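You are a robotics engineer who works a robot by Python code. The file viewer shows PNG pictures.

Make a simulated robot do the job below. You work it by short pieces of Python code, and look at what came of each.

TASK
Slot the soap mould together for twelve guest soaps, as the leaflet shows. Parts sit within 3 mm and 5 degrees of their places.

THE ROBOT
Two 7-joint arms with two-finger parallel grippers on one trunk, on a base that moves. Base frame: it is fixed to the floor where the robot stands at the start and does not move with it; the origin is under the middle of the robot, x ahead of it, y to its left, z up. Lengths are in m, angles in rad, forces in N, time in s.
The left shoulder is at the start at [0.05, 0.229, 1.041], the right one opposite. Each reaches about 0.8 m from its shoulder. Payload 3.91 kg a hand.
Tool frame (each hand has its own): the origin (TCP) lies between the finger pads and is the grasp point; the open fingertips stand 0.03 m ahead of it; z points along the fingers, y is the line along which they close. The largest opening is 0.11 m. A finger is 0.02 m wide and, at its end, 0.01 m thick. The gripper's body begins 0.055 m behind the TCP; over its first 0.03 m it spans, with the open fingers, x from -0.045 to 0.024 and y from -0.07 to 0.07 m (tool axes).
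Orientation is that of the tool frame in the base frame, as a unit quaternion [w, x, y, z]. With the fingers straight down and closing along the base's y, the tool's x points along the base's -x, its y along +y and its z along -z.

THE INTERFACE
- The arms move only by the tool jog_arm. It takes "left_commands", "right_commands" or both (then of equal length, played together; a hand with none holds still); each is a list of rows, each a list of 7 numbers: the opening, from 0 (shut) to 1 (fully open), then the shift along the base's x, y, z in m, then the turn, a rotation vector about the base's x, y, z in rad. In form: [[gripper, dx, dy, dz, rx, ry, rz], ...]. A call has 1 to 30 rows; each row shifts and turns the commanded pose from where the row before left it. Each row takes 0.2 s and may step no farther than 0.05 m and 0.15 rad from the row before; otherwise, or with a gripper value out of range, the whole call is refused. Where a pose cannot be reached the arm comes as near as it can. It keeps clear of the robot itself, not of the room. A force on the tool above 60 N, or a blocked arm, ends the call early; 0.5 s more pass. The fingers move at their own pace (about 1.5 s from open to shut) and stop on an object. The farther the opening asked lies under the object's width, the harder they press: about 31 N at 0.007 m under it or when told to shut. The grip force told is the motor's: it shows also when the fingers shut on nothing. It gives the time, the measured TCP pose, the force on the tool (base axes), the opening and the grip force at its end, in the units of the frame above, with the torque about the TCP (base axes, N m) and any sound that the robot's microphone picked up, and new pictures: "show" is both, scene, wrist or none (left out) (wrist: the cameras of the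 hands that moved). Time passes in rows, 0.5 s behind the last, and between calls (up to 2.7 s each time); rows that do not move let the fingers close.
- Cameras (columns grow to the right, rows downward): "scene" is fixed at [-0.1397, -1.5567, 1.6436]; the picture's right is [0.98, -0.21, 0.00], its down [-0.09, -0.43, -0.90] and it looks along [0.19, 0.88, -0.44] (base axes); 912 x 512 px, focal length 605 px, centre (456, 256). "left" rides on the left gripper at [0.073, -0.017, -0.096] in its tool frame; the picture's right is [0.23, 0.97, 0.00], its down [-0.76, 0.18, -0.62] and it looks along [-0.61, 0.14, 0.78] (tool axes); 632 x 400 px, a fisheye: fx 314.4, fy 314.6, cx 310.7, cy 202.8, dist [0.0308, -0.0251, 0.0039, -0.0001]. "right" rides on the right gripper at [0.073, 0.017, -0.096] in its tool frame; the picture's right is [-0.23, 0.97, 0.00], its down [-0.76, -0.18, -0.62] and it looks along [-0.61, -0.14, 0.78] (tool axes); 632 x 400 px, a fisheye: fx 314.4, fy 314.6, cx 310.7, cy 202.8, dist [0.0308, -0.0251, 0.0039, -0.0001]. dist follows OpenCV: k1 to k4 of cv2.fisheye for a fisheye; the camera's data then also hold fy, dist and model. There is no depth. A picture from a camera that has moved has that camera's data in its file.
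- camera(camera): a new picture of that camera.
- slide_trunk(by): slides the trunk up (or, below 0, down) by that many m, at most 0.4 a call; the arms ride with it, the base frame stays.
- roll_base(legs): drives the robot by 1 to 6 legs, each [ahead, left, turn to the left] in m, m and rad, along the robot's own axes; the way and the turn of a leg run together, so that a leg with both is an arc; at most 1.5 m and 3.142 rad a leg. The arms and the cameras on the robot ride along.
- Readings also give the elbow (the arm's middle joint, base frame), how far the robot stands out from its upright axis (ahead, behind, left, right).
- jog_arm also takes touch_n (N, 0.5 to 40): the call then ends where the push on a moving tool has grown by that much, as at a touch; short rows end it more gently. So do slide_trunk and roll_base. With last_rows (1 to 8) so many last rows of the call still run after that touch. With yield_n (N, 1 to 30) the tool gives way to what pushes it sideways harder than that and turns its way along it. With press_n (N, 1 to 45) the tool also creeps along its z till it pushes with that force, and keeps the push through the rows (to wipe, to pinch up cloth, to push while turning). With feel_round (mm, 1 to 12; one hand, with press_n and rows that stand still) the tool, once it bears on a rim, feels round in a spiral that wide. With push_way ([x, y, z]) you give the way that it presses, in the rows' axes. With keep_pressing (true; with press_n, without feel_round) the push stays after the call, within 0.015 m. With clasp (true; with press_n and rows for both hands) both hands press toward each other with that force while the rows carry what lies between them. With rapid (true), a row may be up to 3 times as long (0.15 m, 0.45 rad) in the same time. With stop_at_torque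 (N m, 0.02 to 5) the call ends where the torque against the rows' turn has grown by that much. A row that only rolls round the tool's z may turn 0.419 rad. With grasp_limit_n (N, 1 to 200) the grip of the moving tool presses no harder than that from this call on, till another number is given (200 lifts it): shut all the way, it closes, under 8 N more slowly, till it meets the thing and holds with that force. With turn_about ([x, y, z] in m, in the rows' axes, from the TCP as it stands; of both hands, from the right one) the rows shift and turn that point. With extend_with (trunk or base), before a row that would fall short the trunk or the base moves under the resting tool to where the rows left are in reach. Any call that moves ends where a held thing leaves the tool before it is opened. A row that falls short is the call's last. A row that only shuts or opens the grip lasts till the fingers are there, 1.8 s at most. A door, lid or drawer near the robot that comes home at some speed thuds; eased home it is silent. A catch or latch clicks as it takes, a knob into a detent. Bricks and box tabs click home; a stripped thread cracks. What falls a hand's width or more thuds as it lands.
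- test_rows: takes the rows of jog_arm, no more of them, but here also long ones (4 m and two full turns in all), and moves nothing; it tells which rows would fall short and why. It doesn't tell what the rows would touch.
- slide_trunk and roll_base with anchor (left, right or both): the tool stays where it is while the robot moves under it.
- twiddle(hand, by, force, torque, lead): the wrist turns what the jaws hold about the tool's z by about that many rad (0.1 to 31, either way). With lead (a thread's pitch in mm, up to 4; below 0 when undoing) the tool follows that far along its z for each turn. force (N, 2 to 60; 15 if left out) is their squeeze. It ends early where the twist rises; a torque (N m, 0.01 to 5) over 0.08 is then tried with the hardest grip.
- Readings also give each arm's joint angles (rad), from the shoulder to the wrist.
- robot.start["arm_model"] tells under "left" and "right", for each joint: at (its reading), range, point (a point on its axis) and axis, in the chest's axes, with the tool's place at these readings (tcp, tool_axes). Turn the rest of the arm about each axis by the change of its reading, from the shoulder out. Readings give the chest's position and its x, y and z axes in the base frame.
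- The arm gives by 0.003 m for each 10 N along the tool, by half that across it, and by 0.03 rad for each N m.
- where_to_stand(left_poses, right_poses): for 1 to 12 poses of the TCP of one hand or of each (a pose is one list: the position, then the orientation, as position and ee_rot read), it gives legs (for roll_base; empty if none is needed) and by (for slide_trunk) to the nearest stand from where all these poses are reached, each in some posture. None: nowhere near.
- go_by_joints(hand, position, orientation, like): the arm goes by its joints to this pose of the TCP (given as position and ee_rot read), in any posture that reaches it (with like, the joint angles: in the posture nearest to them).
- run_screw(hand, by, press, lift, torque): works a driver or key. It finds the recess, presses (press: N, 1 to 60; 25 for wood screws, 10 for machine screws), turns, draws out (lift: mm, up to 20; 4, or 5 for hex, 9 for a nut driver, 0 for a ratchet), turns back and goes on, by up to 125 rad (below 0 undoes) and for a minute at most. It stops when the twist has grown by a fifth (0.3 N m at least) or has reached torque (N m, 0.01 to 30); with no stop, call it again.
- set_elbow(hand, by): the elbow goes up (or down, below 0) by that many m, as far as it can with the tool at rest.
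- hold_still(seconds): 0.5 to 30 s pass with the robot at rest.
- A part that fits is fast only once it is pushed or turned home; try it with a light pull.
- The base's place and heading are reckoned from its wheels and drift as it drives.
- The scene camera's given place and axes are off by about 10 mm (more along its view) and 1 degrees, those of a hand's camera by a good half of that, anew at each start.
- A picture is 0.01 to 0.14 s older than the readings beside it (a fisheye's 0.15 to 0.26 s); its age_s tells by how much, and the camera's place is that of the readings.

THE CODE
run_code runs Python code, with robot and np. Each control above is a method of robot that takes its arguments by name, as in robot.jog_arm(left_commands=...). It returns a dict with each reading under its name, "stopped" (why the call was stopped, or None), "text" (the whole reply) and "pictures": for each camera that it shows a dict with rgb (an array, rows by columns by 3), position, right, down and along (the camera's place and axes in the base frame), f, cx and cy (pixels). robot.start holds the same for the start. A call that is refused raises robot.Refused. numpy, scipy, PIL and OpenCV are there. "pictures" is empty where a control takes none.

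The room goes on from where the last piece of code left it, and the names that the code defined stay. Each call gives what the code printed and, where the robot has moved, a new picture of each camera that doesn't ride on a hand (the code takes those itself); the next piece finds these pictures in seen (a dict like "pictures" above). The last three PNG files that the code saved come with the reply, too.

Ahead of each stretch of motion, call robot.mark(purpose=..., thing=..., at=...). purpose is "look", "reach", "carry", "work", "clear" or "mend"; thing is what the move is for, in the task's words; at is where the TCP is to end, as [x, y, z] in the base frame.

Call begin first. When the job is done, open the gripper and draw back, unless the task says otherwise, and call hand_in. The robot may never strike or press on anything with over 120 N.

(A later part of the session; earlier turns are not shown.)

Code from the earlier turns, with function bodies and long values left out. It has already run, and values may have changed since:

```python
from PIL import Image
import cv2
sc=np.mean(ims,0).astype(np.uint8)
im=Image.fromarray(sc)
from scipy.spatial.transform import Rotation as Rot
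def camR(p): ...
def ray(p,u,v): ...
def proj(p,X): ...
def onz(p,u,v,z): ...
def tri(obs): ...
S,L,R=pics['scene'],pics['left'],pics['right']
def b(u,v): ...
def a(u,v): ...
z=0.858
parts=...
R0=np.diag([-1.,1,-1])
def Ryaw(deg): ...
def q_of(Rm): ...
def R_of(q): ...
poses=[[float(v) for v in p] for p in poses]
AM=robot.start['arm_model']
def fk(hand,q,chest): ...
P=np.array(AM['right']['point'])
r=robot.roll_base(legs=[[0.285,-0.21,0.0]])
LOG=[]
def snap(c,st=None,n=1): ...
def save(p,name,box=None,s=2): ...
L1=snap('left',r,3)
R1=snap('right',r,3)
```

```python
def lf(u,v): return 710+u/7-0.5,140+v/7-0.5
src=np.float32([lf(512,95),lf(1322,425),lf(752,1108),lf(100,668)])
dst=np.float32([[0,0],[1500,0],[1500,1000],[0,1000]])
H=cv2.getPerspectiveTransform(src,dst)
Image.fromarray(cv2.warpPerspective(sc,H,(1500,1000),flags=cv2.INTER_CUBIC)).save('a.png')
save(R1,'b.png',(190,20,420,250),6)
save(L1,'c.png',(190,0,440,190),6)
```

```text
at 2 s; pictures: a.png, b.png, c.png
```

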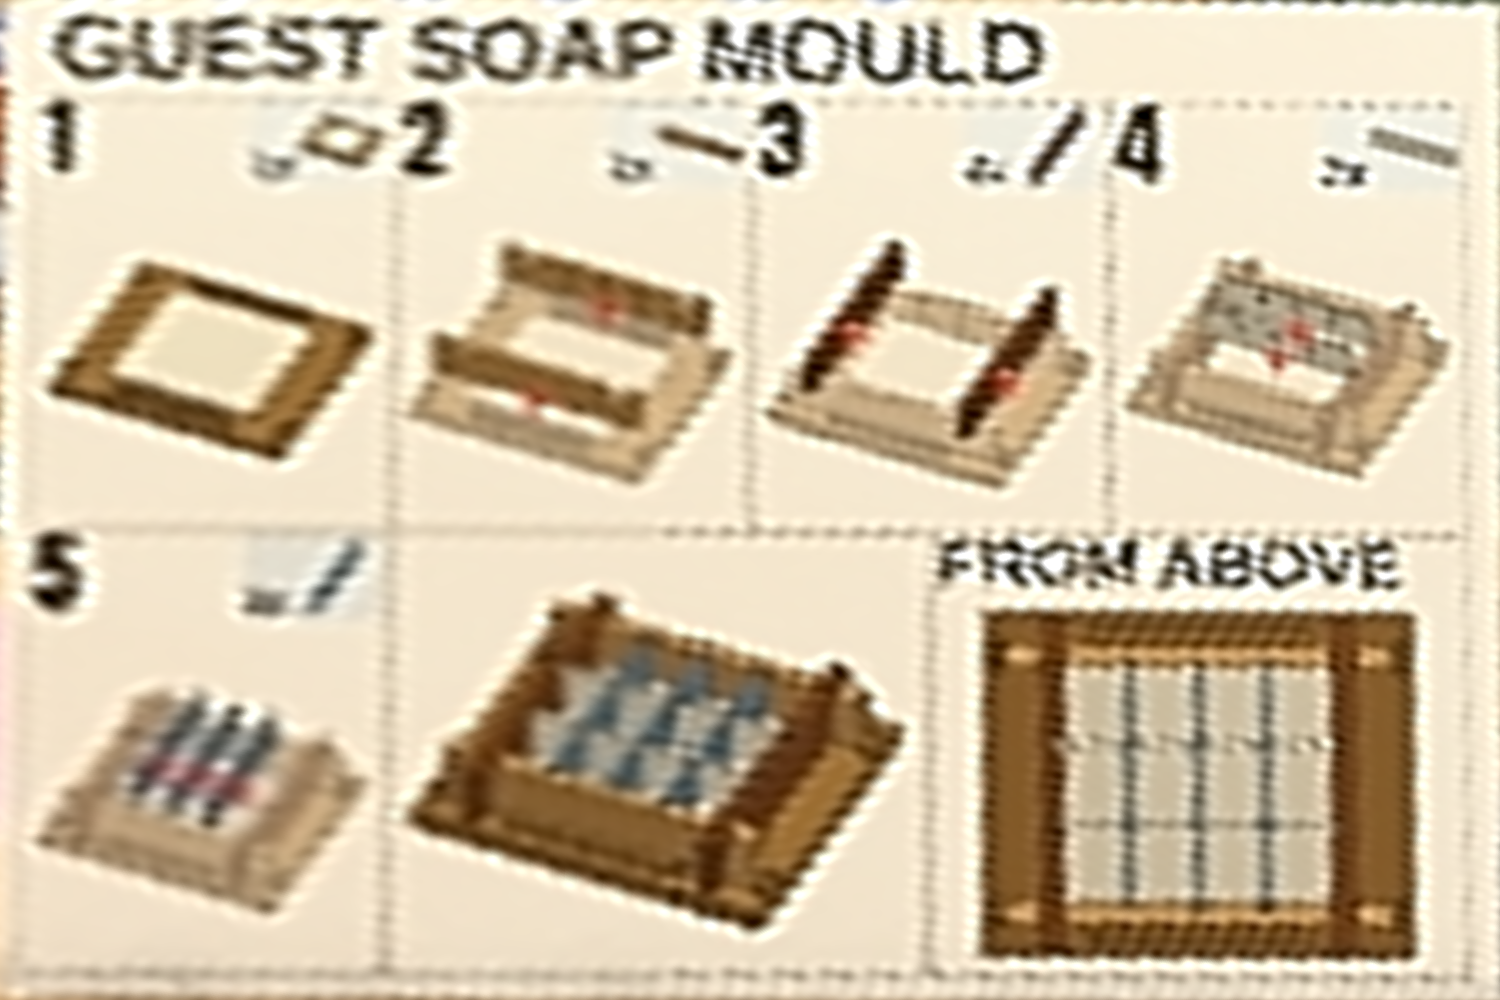

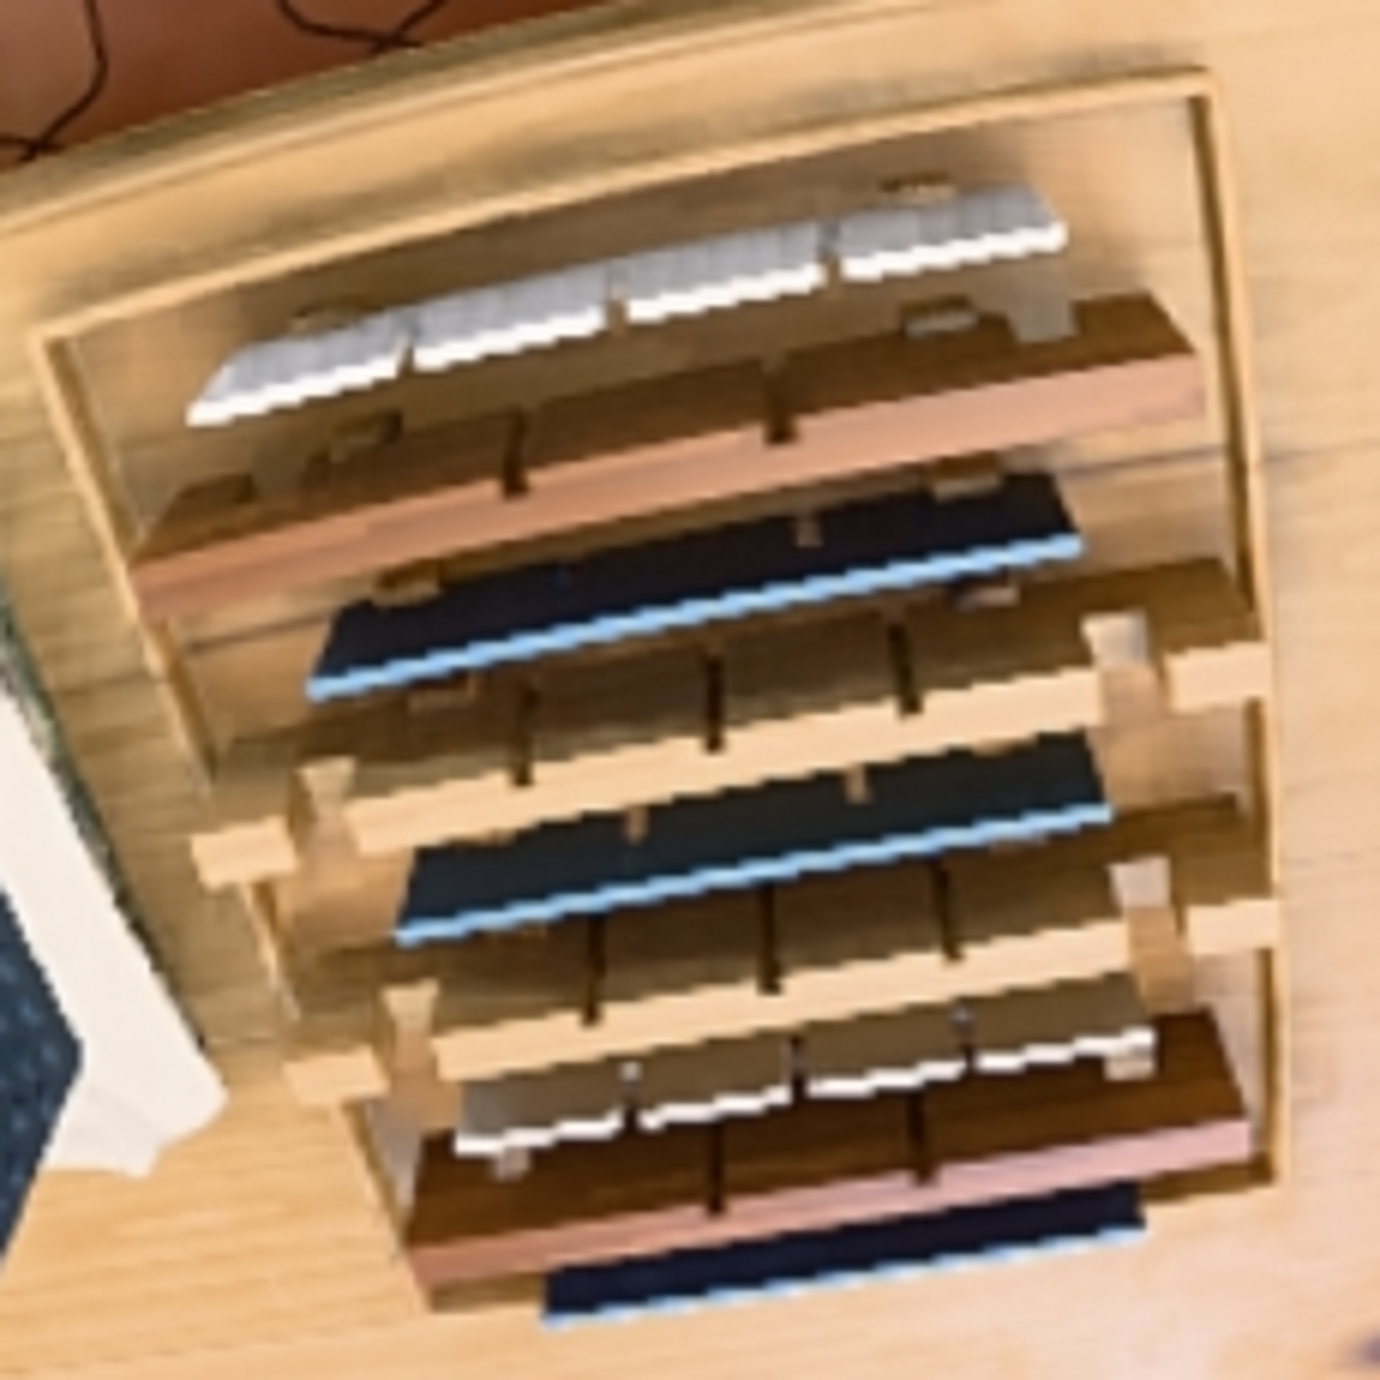

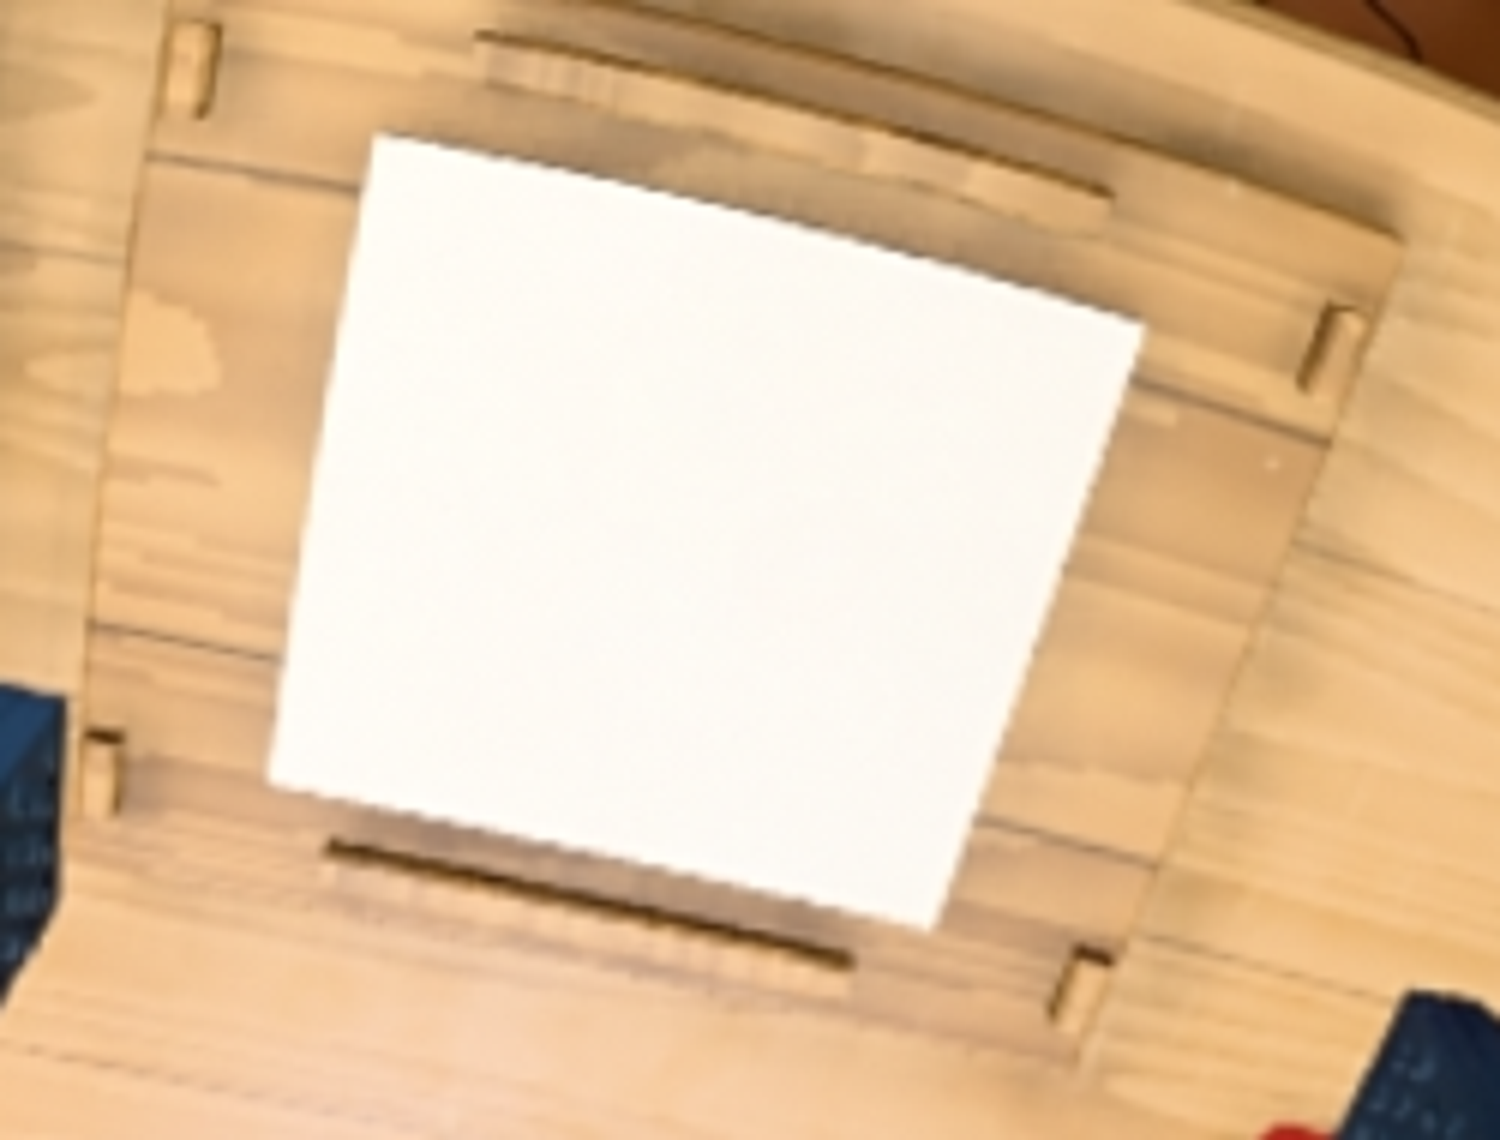

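```python
for st,p,h in [(robot.start,L,'left'),(r,L1,'left'),(robot.start,R,'right'),(r,R1,'right')]:
    Rt=R_of(st[h+'_ee_rot']); t=np.array(st[h+'_position'])
    print(h,st[h+'_ee_rot'],st[h+'_position'],Rt.T@(p['position']-t)); print((Rt.T@camR(p)).T)
    ch=np.array(st['chest position']); CA=np.array(st['chest axes']).T
    tt,RR,_=fk(h,st[h+'_joint angles'],np.zeros(3)); print('fk',ch+CA@tt-t)
print(robot.camera(camera='right').keys())
```

```text
left [0.0, 0.0, 1.0, 0.001] [0.3521, -0.0158, 1.186] [ 0.0731 -0.0152 -0.0958]
[[ 0.2272  0.9739  0.0035]
 [-0.761   0.1797 -0.6233]
 [-0.6077  0.1389  0.782 ]]
fk [-0.0002  0.0024 -0.0006]
left [-0.001, -0.002, 1.0, 0.0] [0.6415, -0.2235, 1.1849] [ 0.0724 -0.0162 -0.0974]
[[ 0.228   0.9736 -0.0001]
 [-0.7621  0.1785 -0.6224]
 [-0.606   0.142   0.7827]]
fk [-0.0001 -0.0001 -0.    ]
right [0.0, 0.002, 1.0, 0.0] [0.2749, -0.3143, 1.1757] [ 0.0733  0.0178 -0.0945]
[[-0.2254  0.9742 -0.0016]
 [-0.7624 -0.1774 -0.6223]
 [-0.6067 -0.1391  0.7827]]
fk [-0.0001  0.0027 -0.0002]
right [0.0, -0.001, 1.0, 0.001] [0.566, -0.5217, 1.1751] [ 0.0728  0.0168 -0.0956]
[[-0.2277  0.9737  0.0008]
 [-0.7617 -0.1776 -0.6231]
 [-0.6065 -0.1426  0.7822]]
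fk [-0.0004 -0.     -0.0007]
dict_keys(['stopped', 'text', 'taken', 'pictures'])
at 2 s; pictures: none, as the robot has not moved
```

```python
for l,r_ in [(L,R),(L1,R1)]:
    print(l['position'],r_['position'],camR(l).T@(r_['position']-l['position']),Rot.from_matrix(camR(l).T@camR(r_)).as_rotvec())
    print(camR(l).T,camR(r_).T)
for i in range(3):
    p=robot.camera(camera='right')['pictures']['right']; print(p['position'],p['right'],p['age_s'])
```

```text
[ 0.279  -0.0312  1.2818] [ 0.2017 -0.2962  1.2702] [-0.2405 -0.1134 -0.0751] [ 0.0017 -0.2845  0.3621]
[[-0.2272  0.9739 -0.0016]
 [ 0.761   0.1785  0.6237]
 [ 0.6077  0.1405 -0.7817]] [[ 0.2293  0.9733  0.0016]
 [ 0.7617 -0.1804  0.6223]
 [ 0.6061 -0.1415 -0.7827]]
[ 0.5694 -0.24    1.2824] [ 0.4932 -0.5052  1.2707] [-0.2403 -0.1135 -0.0751] [-0.0026 -0.2868  0.362 ]
[[-0.2319  0.9727  0.0006]
 [ 0.7626  0.1815  0.6209]
 [ 0.6039  0.1444 -0.7839]] [[ 0.2258  0.9742  0.0011]
 [ 0.7621 -0.1773  0.6227]
 [ 0.6068 -0.1398 -0.7825]]
[ 0.4932 -0.5052  1.2707] [0.2258 0.9742 0.0011] 0.17
[ 0.4932 -0.5052  1.2707] [0.2258 0.9742 0.0011] 0.17
[ 0.4932 -0.5052  1.2707] [0.2258 0.9742 0.0011] 0.17
at 2 s; pictures: none, as the robot has not moved
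```

```python
def cr(x0,y0,s): return lambda u,v:(x0+u/s-0.5,y0+v/s-0.5)
fr=cr(190,20,6); fl=cr(190,0,6); f25=cr(0,0,2.5)
for n,(pl,pr) in dict(lin_nr=(fl(374,133),f25(1177,162)),lin_nl=(fl(1146,326),f25(1410,156)),lin_fl=(fl(932,932),f25(1376,380)),
   l1a=(f25(395,150),fr(1268,643)),l1b=(f25(82,132),fr(190,842)),b1a=(f25(345,99),fr(1082,545)),b1b=(f25(124,91),fr(307,691)),d1a=(f25(388,26),fr(1195,350)),d1abot=(f25(428,19),fr(1148,293)),d2b=(f25(115,337),fr(415,1290))).items():
    print(n,tri([(L1,*pl),(R1,*pr)]))
save(L1,'c.png',(20,0,200,170),8)
save(R1,'b.png',(420,20,600,190),8)
```

```text
lin_nr (array([ 0.6255, -0.3048,  0.8534]), [np.float64(0.00034315037835996084), np.float64(0.0003435884272451387)])
lin_nl (array([ 0.6277, -0.1303,  0.8595]), [np.float64(7.602128716523396e-05), np.float64(7.621998687000912e-05)])
lin_fl (array([ 0.7938, -0.1326,  0.858 ]), [np.float64(0.0018072821324049467), np.float64(0.0018072881683151598)])
l1a (array([ 0.6909, -0.423 ,  0.8805]), [np.float64(0.00218048200467802), np.float64(0.00218060948477939)])
l1b (array([ 0.6965, -0.6952,  0.8546]), [np.float64(0.0034844135440052493), np.float64(0.0034843655522775424)])
b1a (array([ 0.6659, -0.4617,  0.8675]), [np.float64(0.0006574491771986871), np.float64(0.000657923227228842)])
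b1b (array([ 0.6679, -0.653 ,  0.8486]), [np.float64(0.0014815841441981818), np.float64(0.0014814550902909713)])
d1a (array([ 0.621 , -0.4323,  0.8788]), [np.float64(0.00011614496781609315), np.float64(0.00011864382186860314)])
d1abot (array([ 0.6221, -0.4319,  0.8257]), [np.float64(0.00011810390436909703), np.float64(0.00012061374484749997)])
d2b (array([ 0.8572, -0.6864,  0.8588]), [np.float64(0.004841415199687956), np.float64(0.004841429233525689)])
at 2 s; pictures: c.png, b.png
```

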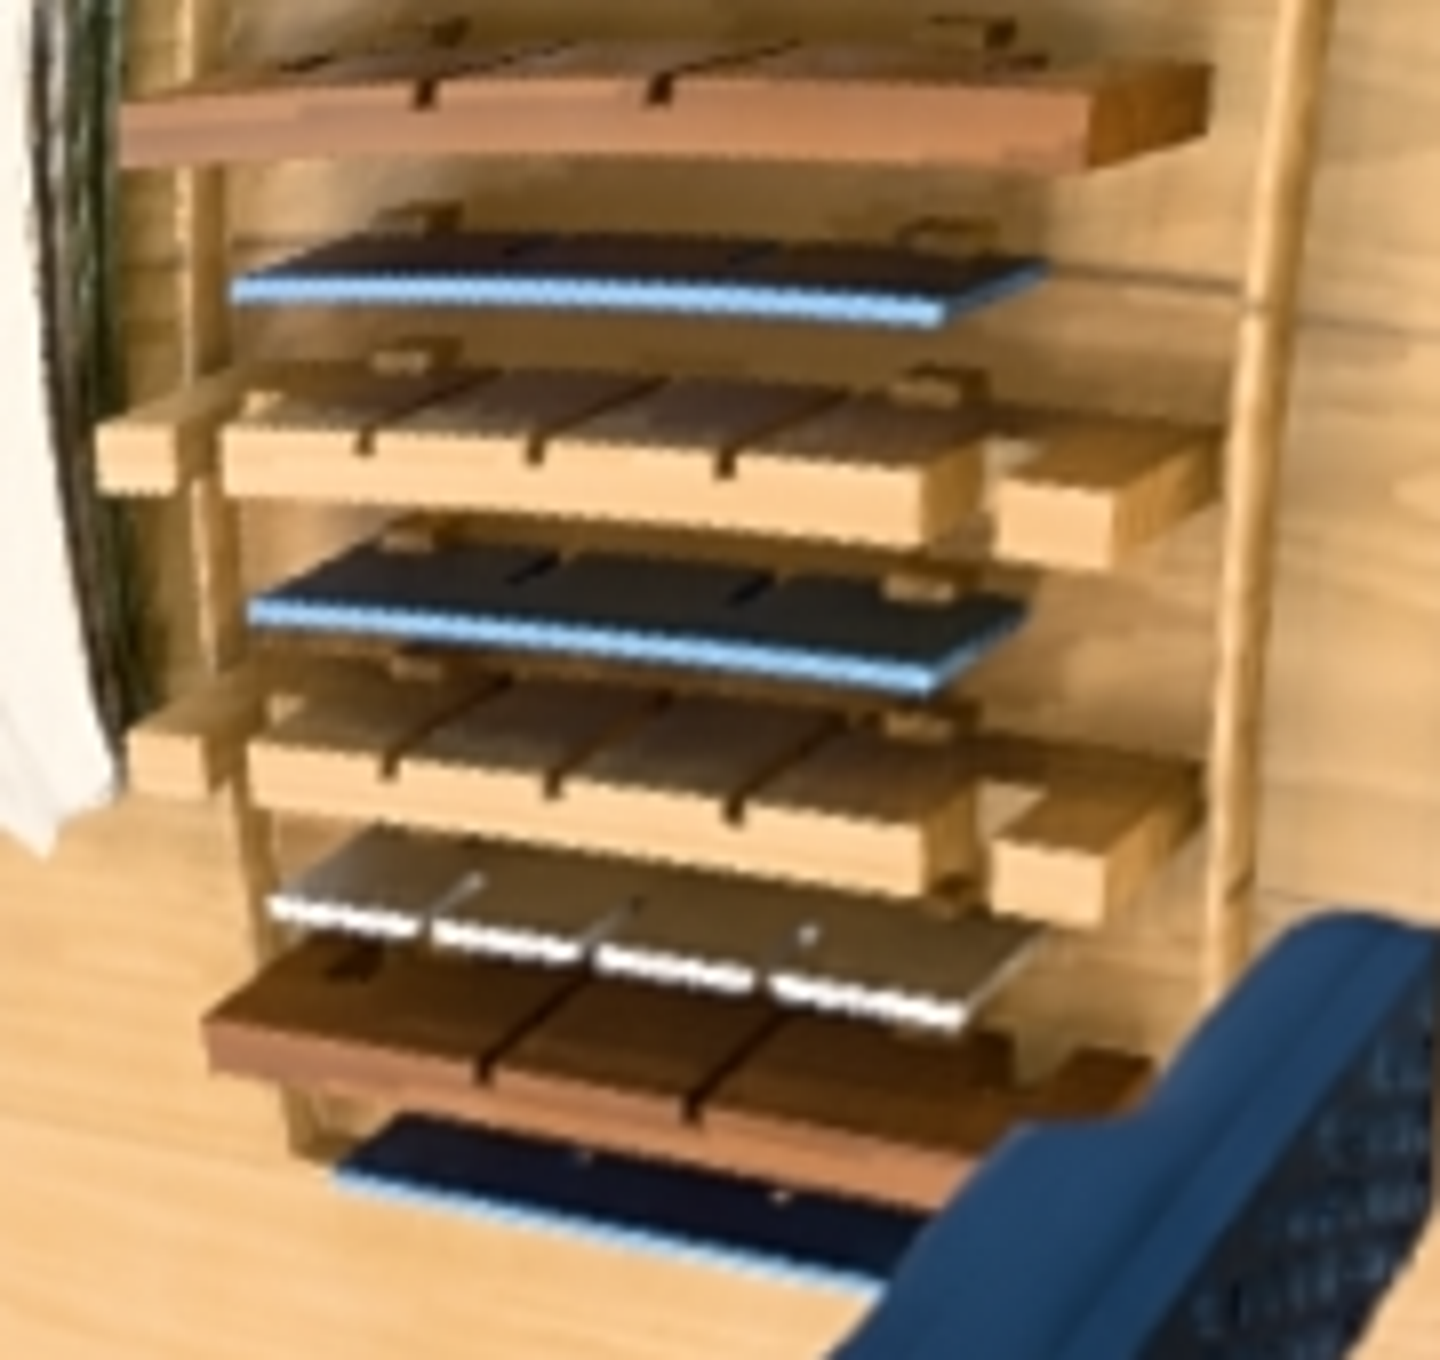

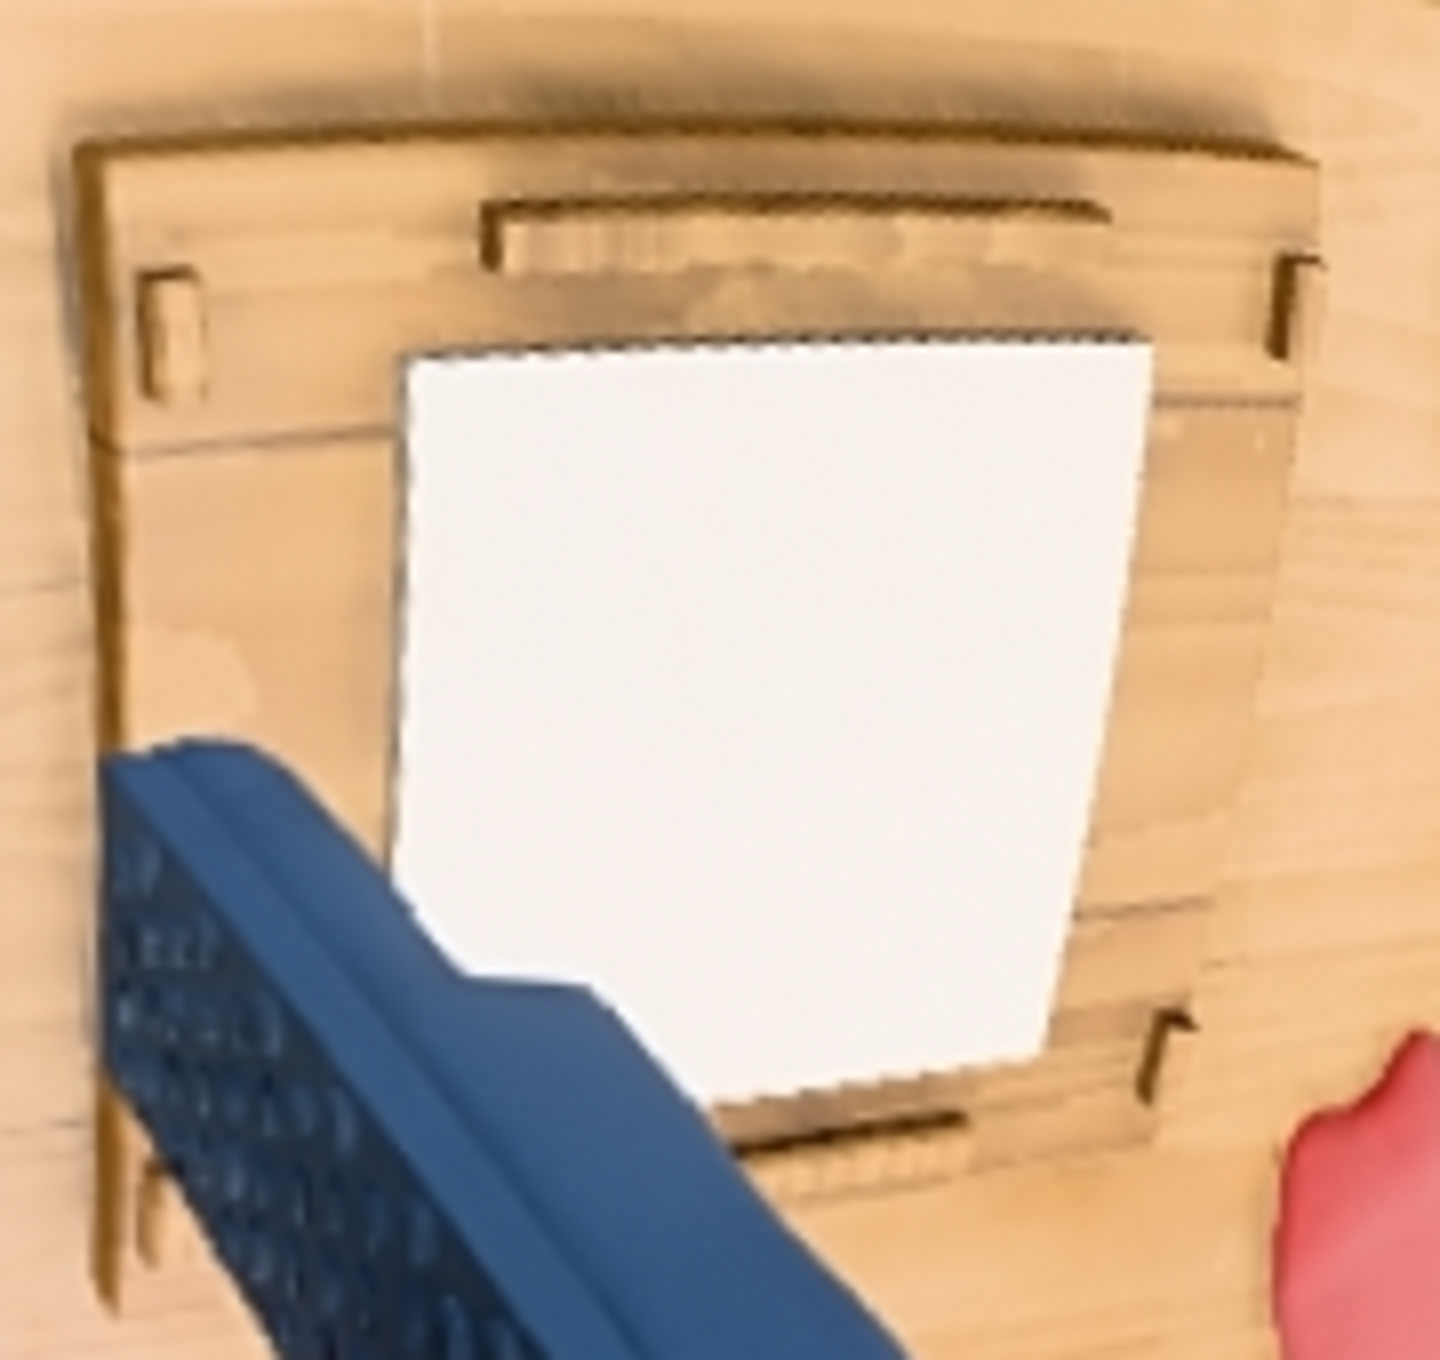

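```python
src_=r'''
from scipy.ndimage import map_coordinates
PV={};P0={};PS={}
def addp(k,v,s): PV[k]=float(v);P0[k]=float(v);PS[k]=s
def add6(k,v,s):
    for i in range(6): addp((k,i),v[i],s[i])
def get6(k): return np.array([PV[(k,i)] for i in range(6)])
def rv(v): return cv2.Rodrigues(np.array(v,float))[0]
def orth(M):
    u,_,vt=np.linalg.svd(M); return u@vt
MOUNT={'left':(orth(np.array([[0.2276,0.9738,0.0],[-0.7618,0.178,-0.6228],[-0.6065,0.1417,0.7824]]).T),np.array([0.073,-0.017,-0.096])),
       'right':(orth(np.array([[-0.2276,0.9738,0.0],[-0.7618,-0.178,-0.6228],[-0.6065,-0.1417,0.7824]]).T),np.array([0.073,0.017,-0.096]))}
def toolmeas(p):
    h=p['cam'];Rm,tm=MOUNT[h]
    R1_=orth(camR(p))@Rm.T; t1=p['position']-R1_@tm
    st=p['st']; R2=R_of(st[h+'_ee_rot']); t2=np.array(st[h+'_position'])
    return orth(R1_+R2),(t1+t2)/2
def reg(p,state):
    p['state']=dict(state); p['pts']=[]; p['E']=None
    if p['cam']!='scene':
        p['T']=toolmeas(p); p['gap']=p['st'][p['cam']+'_finger_gap']
        add6('im%d'%p['id'],[0]*6,[.0006]*3+[.002]*3)
def toolpose(p):
    d=get6('im%d'%p['id']); return rv(d[3:])@p['T'][0],p['T'][1]+d[:3]
def campose(p):
    m=get6('m'+p['cam'])
    if p['cam']=='scene': return orth(camR(p))@rv(m[3:]),p['position']+m[:3]
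    Rt,t=toolpose(p);Rm,tm=MOUNT[p['cam']]
    return Rt@Rm@rv(m[3:]),t+Rt@(tm+m[:3])
def cal(p):
    Rc,c=campose(p); q={k:p[k] for k in ('f','cx','cy','fy','dist','model','rgb') if k in p}
    q.update(position=c,right=Rc[:,0],down=Rc[:,1],along=Rc[:,2]); return q
def objpose(p,key):
    v=get6(key)
    if key.startswith('H'):   # in the right hand; local z=0 is the part's bottom
        Rt,t=toolpose(p if p['cam']=='right' else p['mate'])
        Rl=np.diag([1.,-1,-1])@rv([0,0,v[5]])@rv([v[3],v[4],0]); return Rt@Rl,t+Rt@v[:3]
    Rl=rv([0,0,v[5]])@rv([v[3],v[4],0])
    if key.startswith('T'): return Rl,v[:3]+[0,0,PV['zt']]
    if key.startswith('M'):
        Rb,tb=objpose(p,p['state']['base']); return Rb@Rl,tb+Rb@v[:3]
    return Rl,v[:3]
def boxedges(x0,x1,y0,y1,z0,z1,bottom=True,vert=True):
    E=[]
    for z in ([z1,z0] if bottom else [z1]):
        E+=[[(x0,y0,z),(x1,y0,z)],[(x0,y1,z),(x1,y1,z)],[(x0,y0,z),(x0,y1,z)],[(x1,y0,z),(x1,y1,z)]]
    if vert: E+=[[(x,y,z0),(x,y,z1)] for x in (x0,x1) for y in (y0,y1)]
    return E
def plate(Lh,T,H,cuts,w,dep,top):
    zc=H-dep if top else dep; ze=H if top else 0; zo=0 if top else H
    pr=[(-Lh,zo),(-Lh,ze)]
    for c in cuts: pr+=[(c-w/2,ze),(c-w/2,zc),(c+w/2,zc),(c+w/2,ze)]
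    pr+=[(Lh,ze),(Lh,zo)]
    E=[];n=len(pr)
    for i in range(n):
        a_,b_=pr[i],pr[(i+1)%n]
        slot=(a_[1]==zc or b_[1]==zc)
        if not(slot and T<0.008):
            for y in (-T/2,T/2): E.append([(a_[0],y,a_[1]),(b_[0],y,b_[1])])
        if not(a_[1]==zc and T<0.008): E.append([(a_[0],-T/2,a_[1]),(a_[0],T/2,a_[1])])
    B=[(-Lh,Lh,-T/2,T/2,min(zo,zc),max(zo,zc))]
    xs=[-Lh]+[x for c in cuts for x in (c-w/2,c+w/2)]+[Lh]
    B+=[(xs[i],xs[i+1],-T/2,T/2,0,H) for i in range(0,len(xs),2)]
    return E,B
def geom(n):
    V=PV
    if n=='base':
        B=[(-V['ax'],V['ax'],-V['ay'],V['ay'],0,V['hl']),(-V['bx'],V['bx'],-V['by'],V['by'],-V['hb'],0)]
        for s in (-1,1):
            B.append((*sorted([s*V['rx'],s*(V['rx']+V['rw'])]),-V['ry'],V['ry'],0,V['hr']))
            for t in (-1,1): B.append((*sorted([s*V['sx0'],s*V['sx1']]),*sorted([t*V['sy'],t*(V['sy']+V['sw'])]),0,V['hs']))
        E=[e for i,x in enumerate(B) for e in boxedges(*x,vert=(i==1))]
    elif n[0]=='l': E,B=plate(V['Ll'],V['T'],V['H'],[-V['nl'],V['nl']],V['nw'],V['nd'],True)
    elif n[0]=='d': E,B=plate(V['Ld'],V['T'],V['H'],[-V['ndk'],V['ndk']],V['nw2'],V['nd2'],False)
    elif n[0]=='w': E,B=plate(V['Lw'],V['tw'],V['hw'],[-V['py'],0,V['py']],V['slw'],V['hw']/2,True)
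    elif n[0]=='b': E,B=plate(V['Lb'],V['tb'],V['hbl'],[-V['px'],V['px']],V['slw'],V['hbl']/2,False)
    return np.array(E,float),np.array(B,float)
def gripboxes(g):
    B=[(-0.045,0.028,-0.078,0.078,-0.085,-0.051)]
    for s in (-1,1):
        B.append((-0.0125,0.0125,*sorted([s*(g/2-0.0015),s*(g/2+0.014)]),-0.06,0.033))
        B.append((-0.016,0.016,*sorted([s*(g/2-0.0015),s*(g/2+0.019)]),-0.06,0.0))
    return np.array(B)
def blocked(c,X,Rm,t,B,eps=0.00015):
    c=(c-t)@Rm;X=(X-t)@Rm;d=X-c;d[np.abs(d)<1e-12]=1e-12;out=np.zeros(len(X),bool)
    for x in B:
        t0=(x[0::2]+eps-c)/d;t1=(x[1::2]-eps-c)/d
        a_=np.minimum(t0,t1).max(1);b_=np.maximum(t0,t1).min(1)
        out|=(a_<b_)&(b_>0)&(a_<1)
    return out
def samples(p,step=4):
    q=cal(p);out=[];Hh,W=p['rgb'].shape[:2]
    occ=[(*objpose(p,k),geom(n)[1]) for n,k in p['state'].items()]
    if p['cam']!='scene': occ.append((*toolpose(p),gripboxes(p['gap'])))
    if p.get('mate') is not None: occ.append((*toolpose(p['mate']),np.vstack([gripboxes(p['mate']['gap']),[(-0.05,0.095,-0.06,0.06,-0.25,-0.07)]])))
    for n,k in p['state'].items():
        E,_=geom(n);Rm,t=objpose(p,k);Ew=E@Rm.T+t
        ln=np.linalg.norm(proj(q,Ew[:,0])-proj(q,Ew[:,1]),axis=1)
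        ei=[];s=[]
        for i,l in enumerate(ln):
            if l<2.5: continue
            m=int(min(80,max(1,l/step)));ei+=[i]*m;s+=list((np.arange(m)+.5)/m)
        if not ei: continue
        ei=np.array(ei);s=np.array(s);D=Ew[ei,1]-Ew[ei,0];X=Ew[ei,0]+s[:,None]*D
        uv=proj(q,X);ok=(uv[:,0]>4)&(uv[:,0]<W-5)&(uv[:,1]>3)&(uv[:,1]<Hh-4)&((X-q['position'])@q['along']>0)
        if p['cam']!='scene': ok&=np.hypot(uv[:,0]-311,uv[:,1]-203)<335
        for o in occ: ok&=~blocked(q['position'],X,*o)
        for (x0,y0,x1,y1) in p.get('skip',[]): ok&=~((uv[:,0]>x0)&(uv[:,0]<x1)&(uv[:,1]>y0)&(uv[:,1]<y1))
        tg=proj(q,X+1e-4*D/np.linalg.norm(D,axis=1)[:,None])-uv;tg/=np.linalg.norm(tg,axis=1)[:,None]
        if ok.any(): out.append(dict(n=n,ei=ei[ok],s=s[ok],uv=uv[ok],tg=tg[ok]))
    return out
def measure(p,rad=2.5,minsep=1.8):
    sm=samples(p);img=p['rgb'].astype(float)
    if 'co' not in p:
        from scipy.ndimage import spline_filter
        p['co']=[spline_filter(cv2.GaussianBlur(img[...,c],(0,0),0.5)) for c in range(3)]
    UV=np.vstack([o['uv'] for o in sm]);TG=np.vstack([o['tg'] for o in sm]);ID=np.concatenate([o['ei']+1000*i for i,o in enumerate(sm)])
    ds=np.arange(-rad-.5,rad+.51,.125);E=[]
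    for j,o in enumerate(sm):
        nr=np.c_[-o['tg'][:,1],o['tg'][:,0]]
        dd=UV[None]-o['uv'][:,None];dn=(dd*nr[:,None]).sum(2);dt=(dd*o['tg'][:,None]).sum(2)
        near=(np.abs(dt)<3)&(np.abs(o['tg']@TG.T)>0.9)&(ID[None]!=(o['ei']+1000*j)[:,None])
        sep=np.where(near,np.abs(dn),99).min(1)
        pts=o['uv'][:,None,None]+nr[:,None,None]*ds[None,:,None,None]+o['tg'][:,None,None]*np.array([-1.2,0,1.2])[None,None,:,None]
        pr=np.stack([map_coordinates(c,[pts[...,1],pts[...,0]],prefilter=False,mode='nearest').mean(2) for c in p['co']],-1)
        g=np.linalg.norm(np.gradient(pr,.125,axis=1),axis=2)
        mx=np.zeros_like(g,bool);mx[:,1:-1]=(g[:,1:-1]>g[:,:-2])&(g[:,1:-1]>=g[:,2:])
        sc_=np.where(mx&(g>10),np.sqrt(g)*np.exp(-.5*(ds/(rad*.6))**2),0);i=sc_.argmax(1);ar=np.arange(len(i))
        ok=(sc_[ar,i]>0)&(sep>minsep)&(o['n'] not in p.get('ignore',[]))
        w=np.clip(g[ar,i]/45,0.25,1)/0.6
        if ok.any(): E.append(dict(n=o['n'],ei=o['ei'][ok],s=o['s'][ok],nr=nr[ok],m=(o['uv']+nr*ds[i][:,None])[ok],w=w[ok]))
    p['E']=E
def resid(p,usepts=True):
    q=cal(p);out=[]
    for o in p['E'] or []:
        E,_=geom(o['n']);Rm,t=objpose(p,p['state'][o['n']]);e=E[o['ei']]
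        X=(e[:,0]+o['s'][:,None]*(e[:,1]-e[:,0]))@Rm.T+t
        out.append(((proj(q,X)-o['m'])*o['nr']).sum(1)*o['w'])
    for n,ex,uv,sg in p['pts']:
        Rm,t=objpose(p,p['state'][n]);out.append((proj(q,Rm@np.array(eval(ex,{},PV))+t)[0]-uv)/sg)
    return np.concatenate(out)
def keysof(p):
    ks=['m'+p['cam']]+list(p['state'].values())
    if p['cam']!='scene': ks.append('im%d'%p['id'])
    if p.get('mate') is not None: ks.append('im%d'%p['mate']['id'])
    return [(k,i) for k in ks for i in range(6)]+[k for k in PV if isinstance(k,str)]
def lin(p,rob=1.0):
    ks=[k for k in keysof(p) if PS[k]>0];r0=resid(p);J=np.zeros((len(r0),len(ks)))
    for j,k in enumerate(ks):
        PV[k]+=1e-6;J[:,j]=(resid(p)-r0)/1e-6;PV[k]-=1e-6
    w=1/(1+(r0/rob)**2)
    p['lin']=(ks,np.array([PV[k] for k in ks]),J.T@(J*w[:,None]),J.T@(w*r0));p['rms']=np.median(np.abs(r0));p['N']=len(r0)
USED=[]
def solve(act,it=2,rob=1.0):
    global COV,IDX
    for p in act:
        if not any(p is x for x in USED): USED.append(p)
    for _ in range(it):
        for p in act: lin(p,rob)
        K=[k for k in PV if PS[k]>0];IDX={k:i for i,k in enumerate(K)}
        A=np.diag([1/PS[k]**2 for k in K]);g=np.array([(PV[k]-P0[k])/PS[k]**2 for k in K])
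        for p in USED:
            ks,v0,Hs,gs=p['lin'];ix=[IDX[k] for k in ks]
            A[np.ix_(ix,ix)]+=Hs;g[ix]+=gs+Hs@(np.array([PV[k] for k in ks])-v0)
        COV=np.linalg.inv(A);d=-COV@g
        for k,x in zip(K,d): PV[k]+=x
def sd6(k): return np.array([np.sqrt(COV[IDX[(k,i)],IDX[(k,i)]]) if (k,i) in IDX else 0 for i in range(6)])
def fit(act,rads=(3,2,1.5,1.5)):
    for rad in rads:
        for p in act: measure(p,rad)
        solve(act,1,rob=max(0.7,rad/2))
    print('fit',[(p['id'],p['N'],round(p['rms'],2)) for p in act])
def overlay(p,name,box=None,s=3):
    Hh,W=p['rgb'].shape[:2];box=box or (0,0,W,300)
    im=np.array(Image.fromarray(p['rgb']).crop(box).resize((int((box[2]-box[0])*s),int((box[3]-box[1])*s)),Image.BICUBIC))
    for o in samples(p,3):
        for u,v in o['uv']: cv2.circle(im,(int(((u+.5-box[0])*s-.5)*8),int(((v+.5-box[1])*s-.5)*8)),9,(255,0,0) if o['n']=='base' else (0,255,0),-1,cv2.LINE_AA,3)
    Image.fromarray(im).save(name)
def dims(): print({k:round(PV[k]*1000,1) for k in PV if isinstance(k,str)})
def show(*ks):
    for k in ks: print(k,np.round(get6(k)[:3]*1000,2),np.round(np.degrees(get6(k)[3:]),2),'+-',np.round(sd6(k)[:3]*1000,2),np.round(np.degrees(sd6(k)[3:]),2))
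'''
exec(src_)
for k,v in dict(ax=.081,ay=.087,hl=.003,bx=.12,by=.137,hb=.015,rx=.098,rw=.01,ry=.07,hr=.006,sx0=.077,sx1=.1,sy=.124,sw=.008,hs=.006,Ll=.122,T=.015,H=.05,nl=.094,nw=.017,nd=.025,Ld=.113,ndk=.089,nw2=.017,nd2=.025,Lw=.09,tw=.004,hw=.046,py=.044,slw=.005,Lb=.085,tb=.004,hbl=.046,px=.028).items(): addp(k,v,0.001 if v<0.0065 else 0.004)
addp('zt',0.84,0.02)
add6('mleft',[0]*6,[.004]*3+[.008]*3);add6('mright',[0]*6,[.004]*3+[.008]*3);add6('mscene',[0]*6,[.015]*3+[.02]*3)
add6('B0',[.71,-.217,.853,0,0,0],[.02,.02,.02,0,0,.05])
names=['w1','d1','b1','l1','b2','l2','w2','d2','b3']
STATE={'base':'B0'}
for i,n in enumerate(names):
    add6('T'+n,[.589+.034*i,-.555,0,0,0,np.pi/2],[.02,.02,0,.02 if n[0] in 'wb' else 0,0,.03]); STATE[n]='T'+n
# local x = +y of the base frame, local y (groove side) = -x
S1=dict(S,rgb=sc,cam='scene',id=len(LOG));LOG.append(S1)
for p in (L1,R1,S1): reg(p,STATE)
f8=cr(20,0,8);g8=cr(420,20,8)
def pt(p,n,ex,uv,sg=1.0): p['pts'].append((n,compile(ex,'','eval'),np.array(uv),sg))
for ex,uv in [('-ax,-ay,hl',fl(374,133)),('-ax,ay,hl',fl(1146,326)),('ax,ay,hl',fl(932,932)),('ax,-ay,hl',fl(268,780))]: pt(L1,'base',ex,uv)
for ex,uv in [('-bx,by,0',fl(1405,240)),('-rx-rw,-ry,hr',fl(477,42)),('-rx-rw,ry,hr',fl(1112,200)),('rx,-ry,0',fl(328,840)),('rx,ry,0',fl(853,955)),('sx0,-sy,0',fl(124,733)),('sx0,sy,0',fl(1075,945)),('sx1,sy,0',fl(1048,1015)),('-sx1,-sy,0',fl(222,24)),('-sx0,sy,0',fl(1298,385))]: pt(L1,'base',ex,uv)
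for ex,uv in [('-ax,-ay,hl',g8(410,365)),('-ax,ay,hl',g8(1153,345)),('ax,ay,hl',g8(1043,1053)),('-bx,-by,0',g8(104,160)),('-bx,by,0',g8(1320,165)),('-bx,-by,-hb',g8(73,145)),('bx,-by,0',g8(118,1315))]: pt(R1,'base',ex,uv)
for ex,uv in [('-ax,ay,hl',b(300,262)),('-ax,-ay,hl',b(570,552)),('ax,-ay,hl',b(1142,490)),('ax,ay,hl',b(822,210)),('-bx,-by,0',b(530,690)),('-bx,-by,-hb',b(527,738))]: pt(S1,'base',ex,uv)
ends={'w':('Lw','hw'),'b':('Lb','hbl'),'l':('Ll','H'),'d':('Ld','H')}
rp=dict(w1=[(1066,232),(190,415)],d1=[(1200,380),(135,597)],b1=[(1082,545),(307,691)],l1=[(1270,666),(197,865)],b2=[(1110,812),(397,937)],l2=[(1277,920),(292,1085)],w2=[(1152,1035),(457,1146)],d2=[(1250,1137),(412,1270)],b3=[(1145,1228),(542,1322)])
lp=dict(d1=[(1088,135),(122,135)],b1=[(942,315),(232,293)],l1=[(1115,530),(97,458)],b2=[(932,682),(248,610)],l2=[(1104,888),(130,763)],w2=[(965,1017),(268,905)],d2=[None,(208,1047)],b3=[None,(333,1175)])
for n in names:
    l_,h_=ends[n[0]]
    for sgn,i in (('',0),('-',1)):
        ex=f'{sgn}{l_},0,{h_}'
        pt(S1,n,ex,a(*parts[n][i]));pt(R1,n,ex,fr(*rp[n][i]))
        if n in lp and lp[n][i]: pt(L1,n,ex,f8(*lp[n][i]))
pt(L1,'d1','Ld,T/2,0',f8(1213,65));pt(R1,'d1','Ld,T/2,0',fr(1148,293));pt(S1,'d1','-Ld,T/2,0',a(618,685));pt(S1,'d2','-Ld,T/2,0',a(1212,608))
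pt(R1,'b1','Lb,tb/2,0',fr(1048,472));pt(L1,'b1','Lb,tb/2,0',f8(1050,260))
solve([L1,R1,S1],6,rob=2);print([p['rms'] for p in USED]);dims();show('mleft','mright','mscene','B0',*['T'+n for n in names])
import time;t0=time.time()
fit([L1,R1,S1],(2,1.5,1.5));print(time.time()-t0);dims();show('mleft','mright','mscene','B0',*['T'+n for n in names])
overlay(R1,'a.png',(180,10,610,260),4);overlay(L1,'b.png',(10,0,440,200),4)
```

```text
[np.float64(0.15778515831681617), np.float64(0.17754478976324606), np.float64(0.26773160261396356)]
{'ax': np.float64(80.9), 'ay': np.float64(86.5), 'hl': np.float64(4.1), 'bx': np.float64(118.5), 'by': np.float64(138.2), 'hb': np.float64(16.4), 'rx': np.float64(96.5), 'rw': np.float64(9.1), 'ry': np.float64(69.5), 'hr': np.float64(6.0), 'sx0': np.float64(78.0), 'sx1': np.float64(99.7), 'sy': np.float64(125.5), 'sw': np.float64(8.0), 'hs': np.float64(6.0), 'Ll': np.float64(124.2), 'T': np.float64(12.4), 'H': np.float64(48.9), 'nl': np.float64(94.0), 'nw': np.float64(17.0), 'nd': np.float64(25.0), 'Ld': np.float64(114.1), 'ndk': np.float64(89.0), 'nw2': np.float64(17.0), 'nd2': np.float64(25.0), 'Lw': np.float64(91.3), 'tw': np.float64(4.0), 'hw': np.float64(43.2), 'py': np.float64(44.0), 'slw': np.float64(5.0), 'Lb': np.float64(85.9), 'tb': np.float64(3.9), 'hbl': np.float64(43.1), 'px': np.float64(28.0), 'zt': np.float64(844.6)}
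mleft [ 3.09 -0.64 -5.95] [ 0.02 -0.8  -0.33] +- [3.02 3.08 3.04] [0.32 0.27 0.26]
mright [-2.89 -0.05  6.2 ] [-0.16  0.35 -0.25] +- [2.92 2.91 3.  ] [0.3  0.3  0.26]
mscene [ 5.38 -8.89 -3.62] [ 0.39 -0.28  0.3 ] +- [9.32 9.77 8.79] [0.27 0.32 0.32]
B0 [ 705.29 -226.29  860.88] [ 0.    0.   -1.03] +- [3.37 3.39 4.33] [0.  0.  0.3]
Tw1 [ 589.19 -547.71    0.  ] [ 0.    0.   89.15] +- [3.16 3.07 0.  ] [1.14 0.   0.54]
Td1 [ 623.3  -548.58    0.  ] [ 0.    0.   89.17] +- [3.05 3.05 0.  ] [0.   0.   0.38]
Tb1 [ 657.87 -549.24    0.  ] [-0.19  0.   89.  ] +- [3.19 3.07 0.  ] [1.01 0.   0.48]
Tl1 [ 691.11 -549.64    0.  ] [ 0.    0.   89.07] +- [3.2  3.13 0.  ] [0.   0.   0.41]
Tb2 [ 725.3  -550.39    0.  ] [ 0.    0.   89.02] +- [3.43 3.16 0.  ] [1.14 0.   0.54]
Tl2 [ 758.86 -551.06    0.  ] [ 0.   0.  89.1] +- [3.44 3.22 0.  ] [0.   0.   0.44]
Tw2 [ 792.44 -551.23    0.  ] [-0.    0.   88.91] +- [3.72 3.27 0.  ] [1.14 0.   0.56]
Td2 [ 827.17 -551.93    0.  ] [ 0.    0.   89.07] +- [3.82 3.36 0.  ] [0.   0.   0.56]
Tb3 [ 859.62 -553.1     0.  ] [-0.    0.   89.11] +- [4.12 3.44 0.  ] [1.14 0.   0.73]
fit [(0, 928, np.float64(0.21)), (1, 1135, np.float64(0.21)), (2, 520, np.float64(0.21))]
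2.718611717224121
{'ax': np.float64(81.8), 'ay': np.float64(86.5), 'hl': np.float64(5.6), 'bx': np.float64(118.3), 'by': np.float64(138.8), 'hb': np.float64(16.9), 'rx': np.float64(96.8), 'rw': np.float64(10.1), 'ry': np.float64(69.2), 'hr': np.float64(7.5), 'sx0': np.float64(78.4), 'sx1': np.float64(99.5), 'sy': np.float64(125.8), 'sw': np.float64(8.2), 'hs': np.float64(6.3), 'Ll': np.float64(124.1), 'T': np.float64(14.2), 'H': np.float64(48.9), 'nl': np.float64(93.3), 'nw': np.float64(15.2), 'nd': np.float64(24.7), 'Ld': np.float64(114.0), 'ndk': np.float64(88.4), 'nw2': np.float64(15.4), 'nd2': np.float64(25.1), 'Lw': np.float64(90.8), 'tw': np.float64(4.7), 'hw': np.float64(43.0), 'py': np.float64(44.1), 'slw': np.float64(4.6), 'Lb': np.float64(85.7), 'tb': np.float64(4.4), 'hbl': np.float64(43.1), 'px': np.float64(27.8), 'zt': np.float64(846.2)}
mleft [ 3.32 -0.29 -6.36] [-0.08 -0.9  -0.36] +- [2.75 2.88 2.81] [0.17 0.2  0.22]
mright [-2.67 -0.74  6.59] [-0.3   0.43 -0.24] +- [2.64 2.66 2.8 ] [0.14 0.2  0.22]
mscene [ 8.41 -4.36 -4.66] [ 0.32 -0.27  0.17] +- [7.21 8.42 4.75] [0.09 0.23 0.14]
B0 [ 705.9  -226.58  860.72] [ 0.  0. -1.] +- [3.   3.06 3.88] [0.   0.   0.25]
Tw1 [ 590.8  -547.64    0.  ] [-0.66  0.   88.99] +- [2.7  2.74 0.  ] [0.33 0.   0.26]
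Td1 [ 624.12 -548.61    0.  ] [ 0.    0.   89.03] +- [2.73 2.76 0.  ] [0.   0.   0.25]
Tb1 [ 658.07 -549.21    0.  ] [-0.28  0.   89.03] +- [2.8  2.79 0.  ] [0.34 0.   0.26]
Tl1 [ 691.67 -549.66    0.  ] [ 0.  0. 89.] +- [2.85 2.81 0.  ] [0.   0.   0.25]
Tb2 [ 725.6  -550.42    0.  ] [-0.22  0.   89.  ] +- [2.96 2.86 0.  ] [0.51 0.   0.27]
Tl2 [ 759.25 -550.82    0.  ] [ 0.    0.   89.02] +- [3.04 2.89 0.  ] [0.   0.   0.26]
Tw2 [ 793.12 -551.25    0.  ] [-0.1  0.  89. ] +- [3.21 2.96 0.  ] [0.86 0.   0.28]
Td2 [ 826.88 -552.02    0.  ] [ 0.    0.   88.91] +- [3.29 3.01 0.  ] [0.   0.   0.27]
Tb3 [ 860.49 -552.48    0.  ] [-0.25  0.   89.06] +- [3.52 3.1  0.  ] [1.07 0.   0.35]
at 2 s; pictures: a.png, b.png
```

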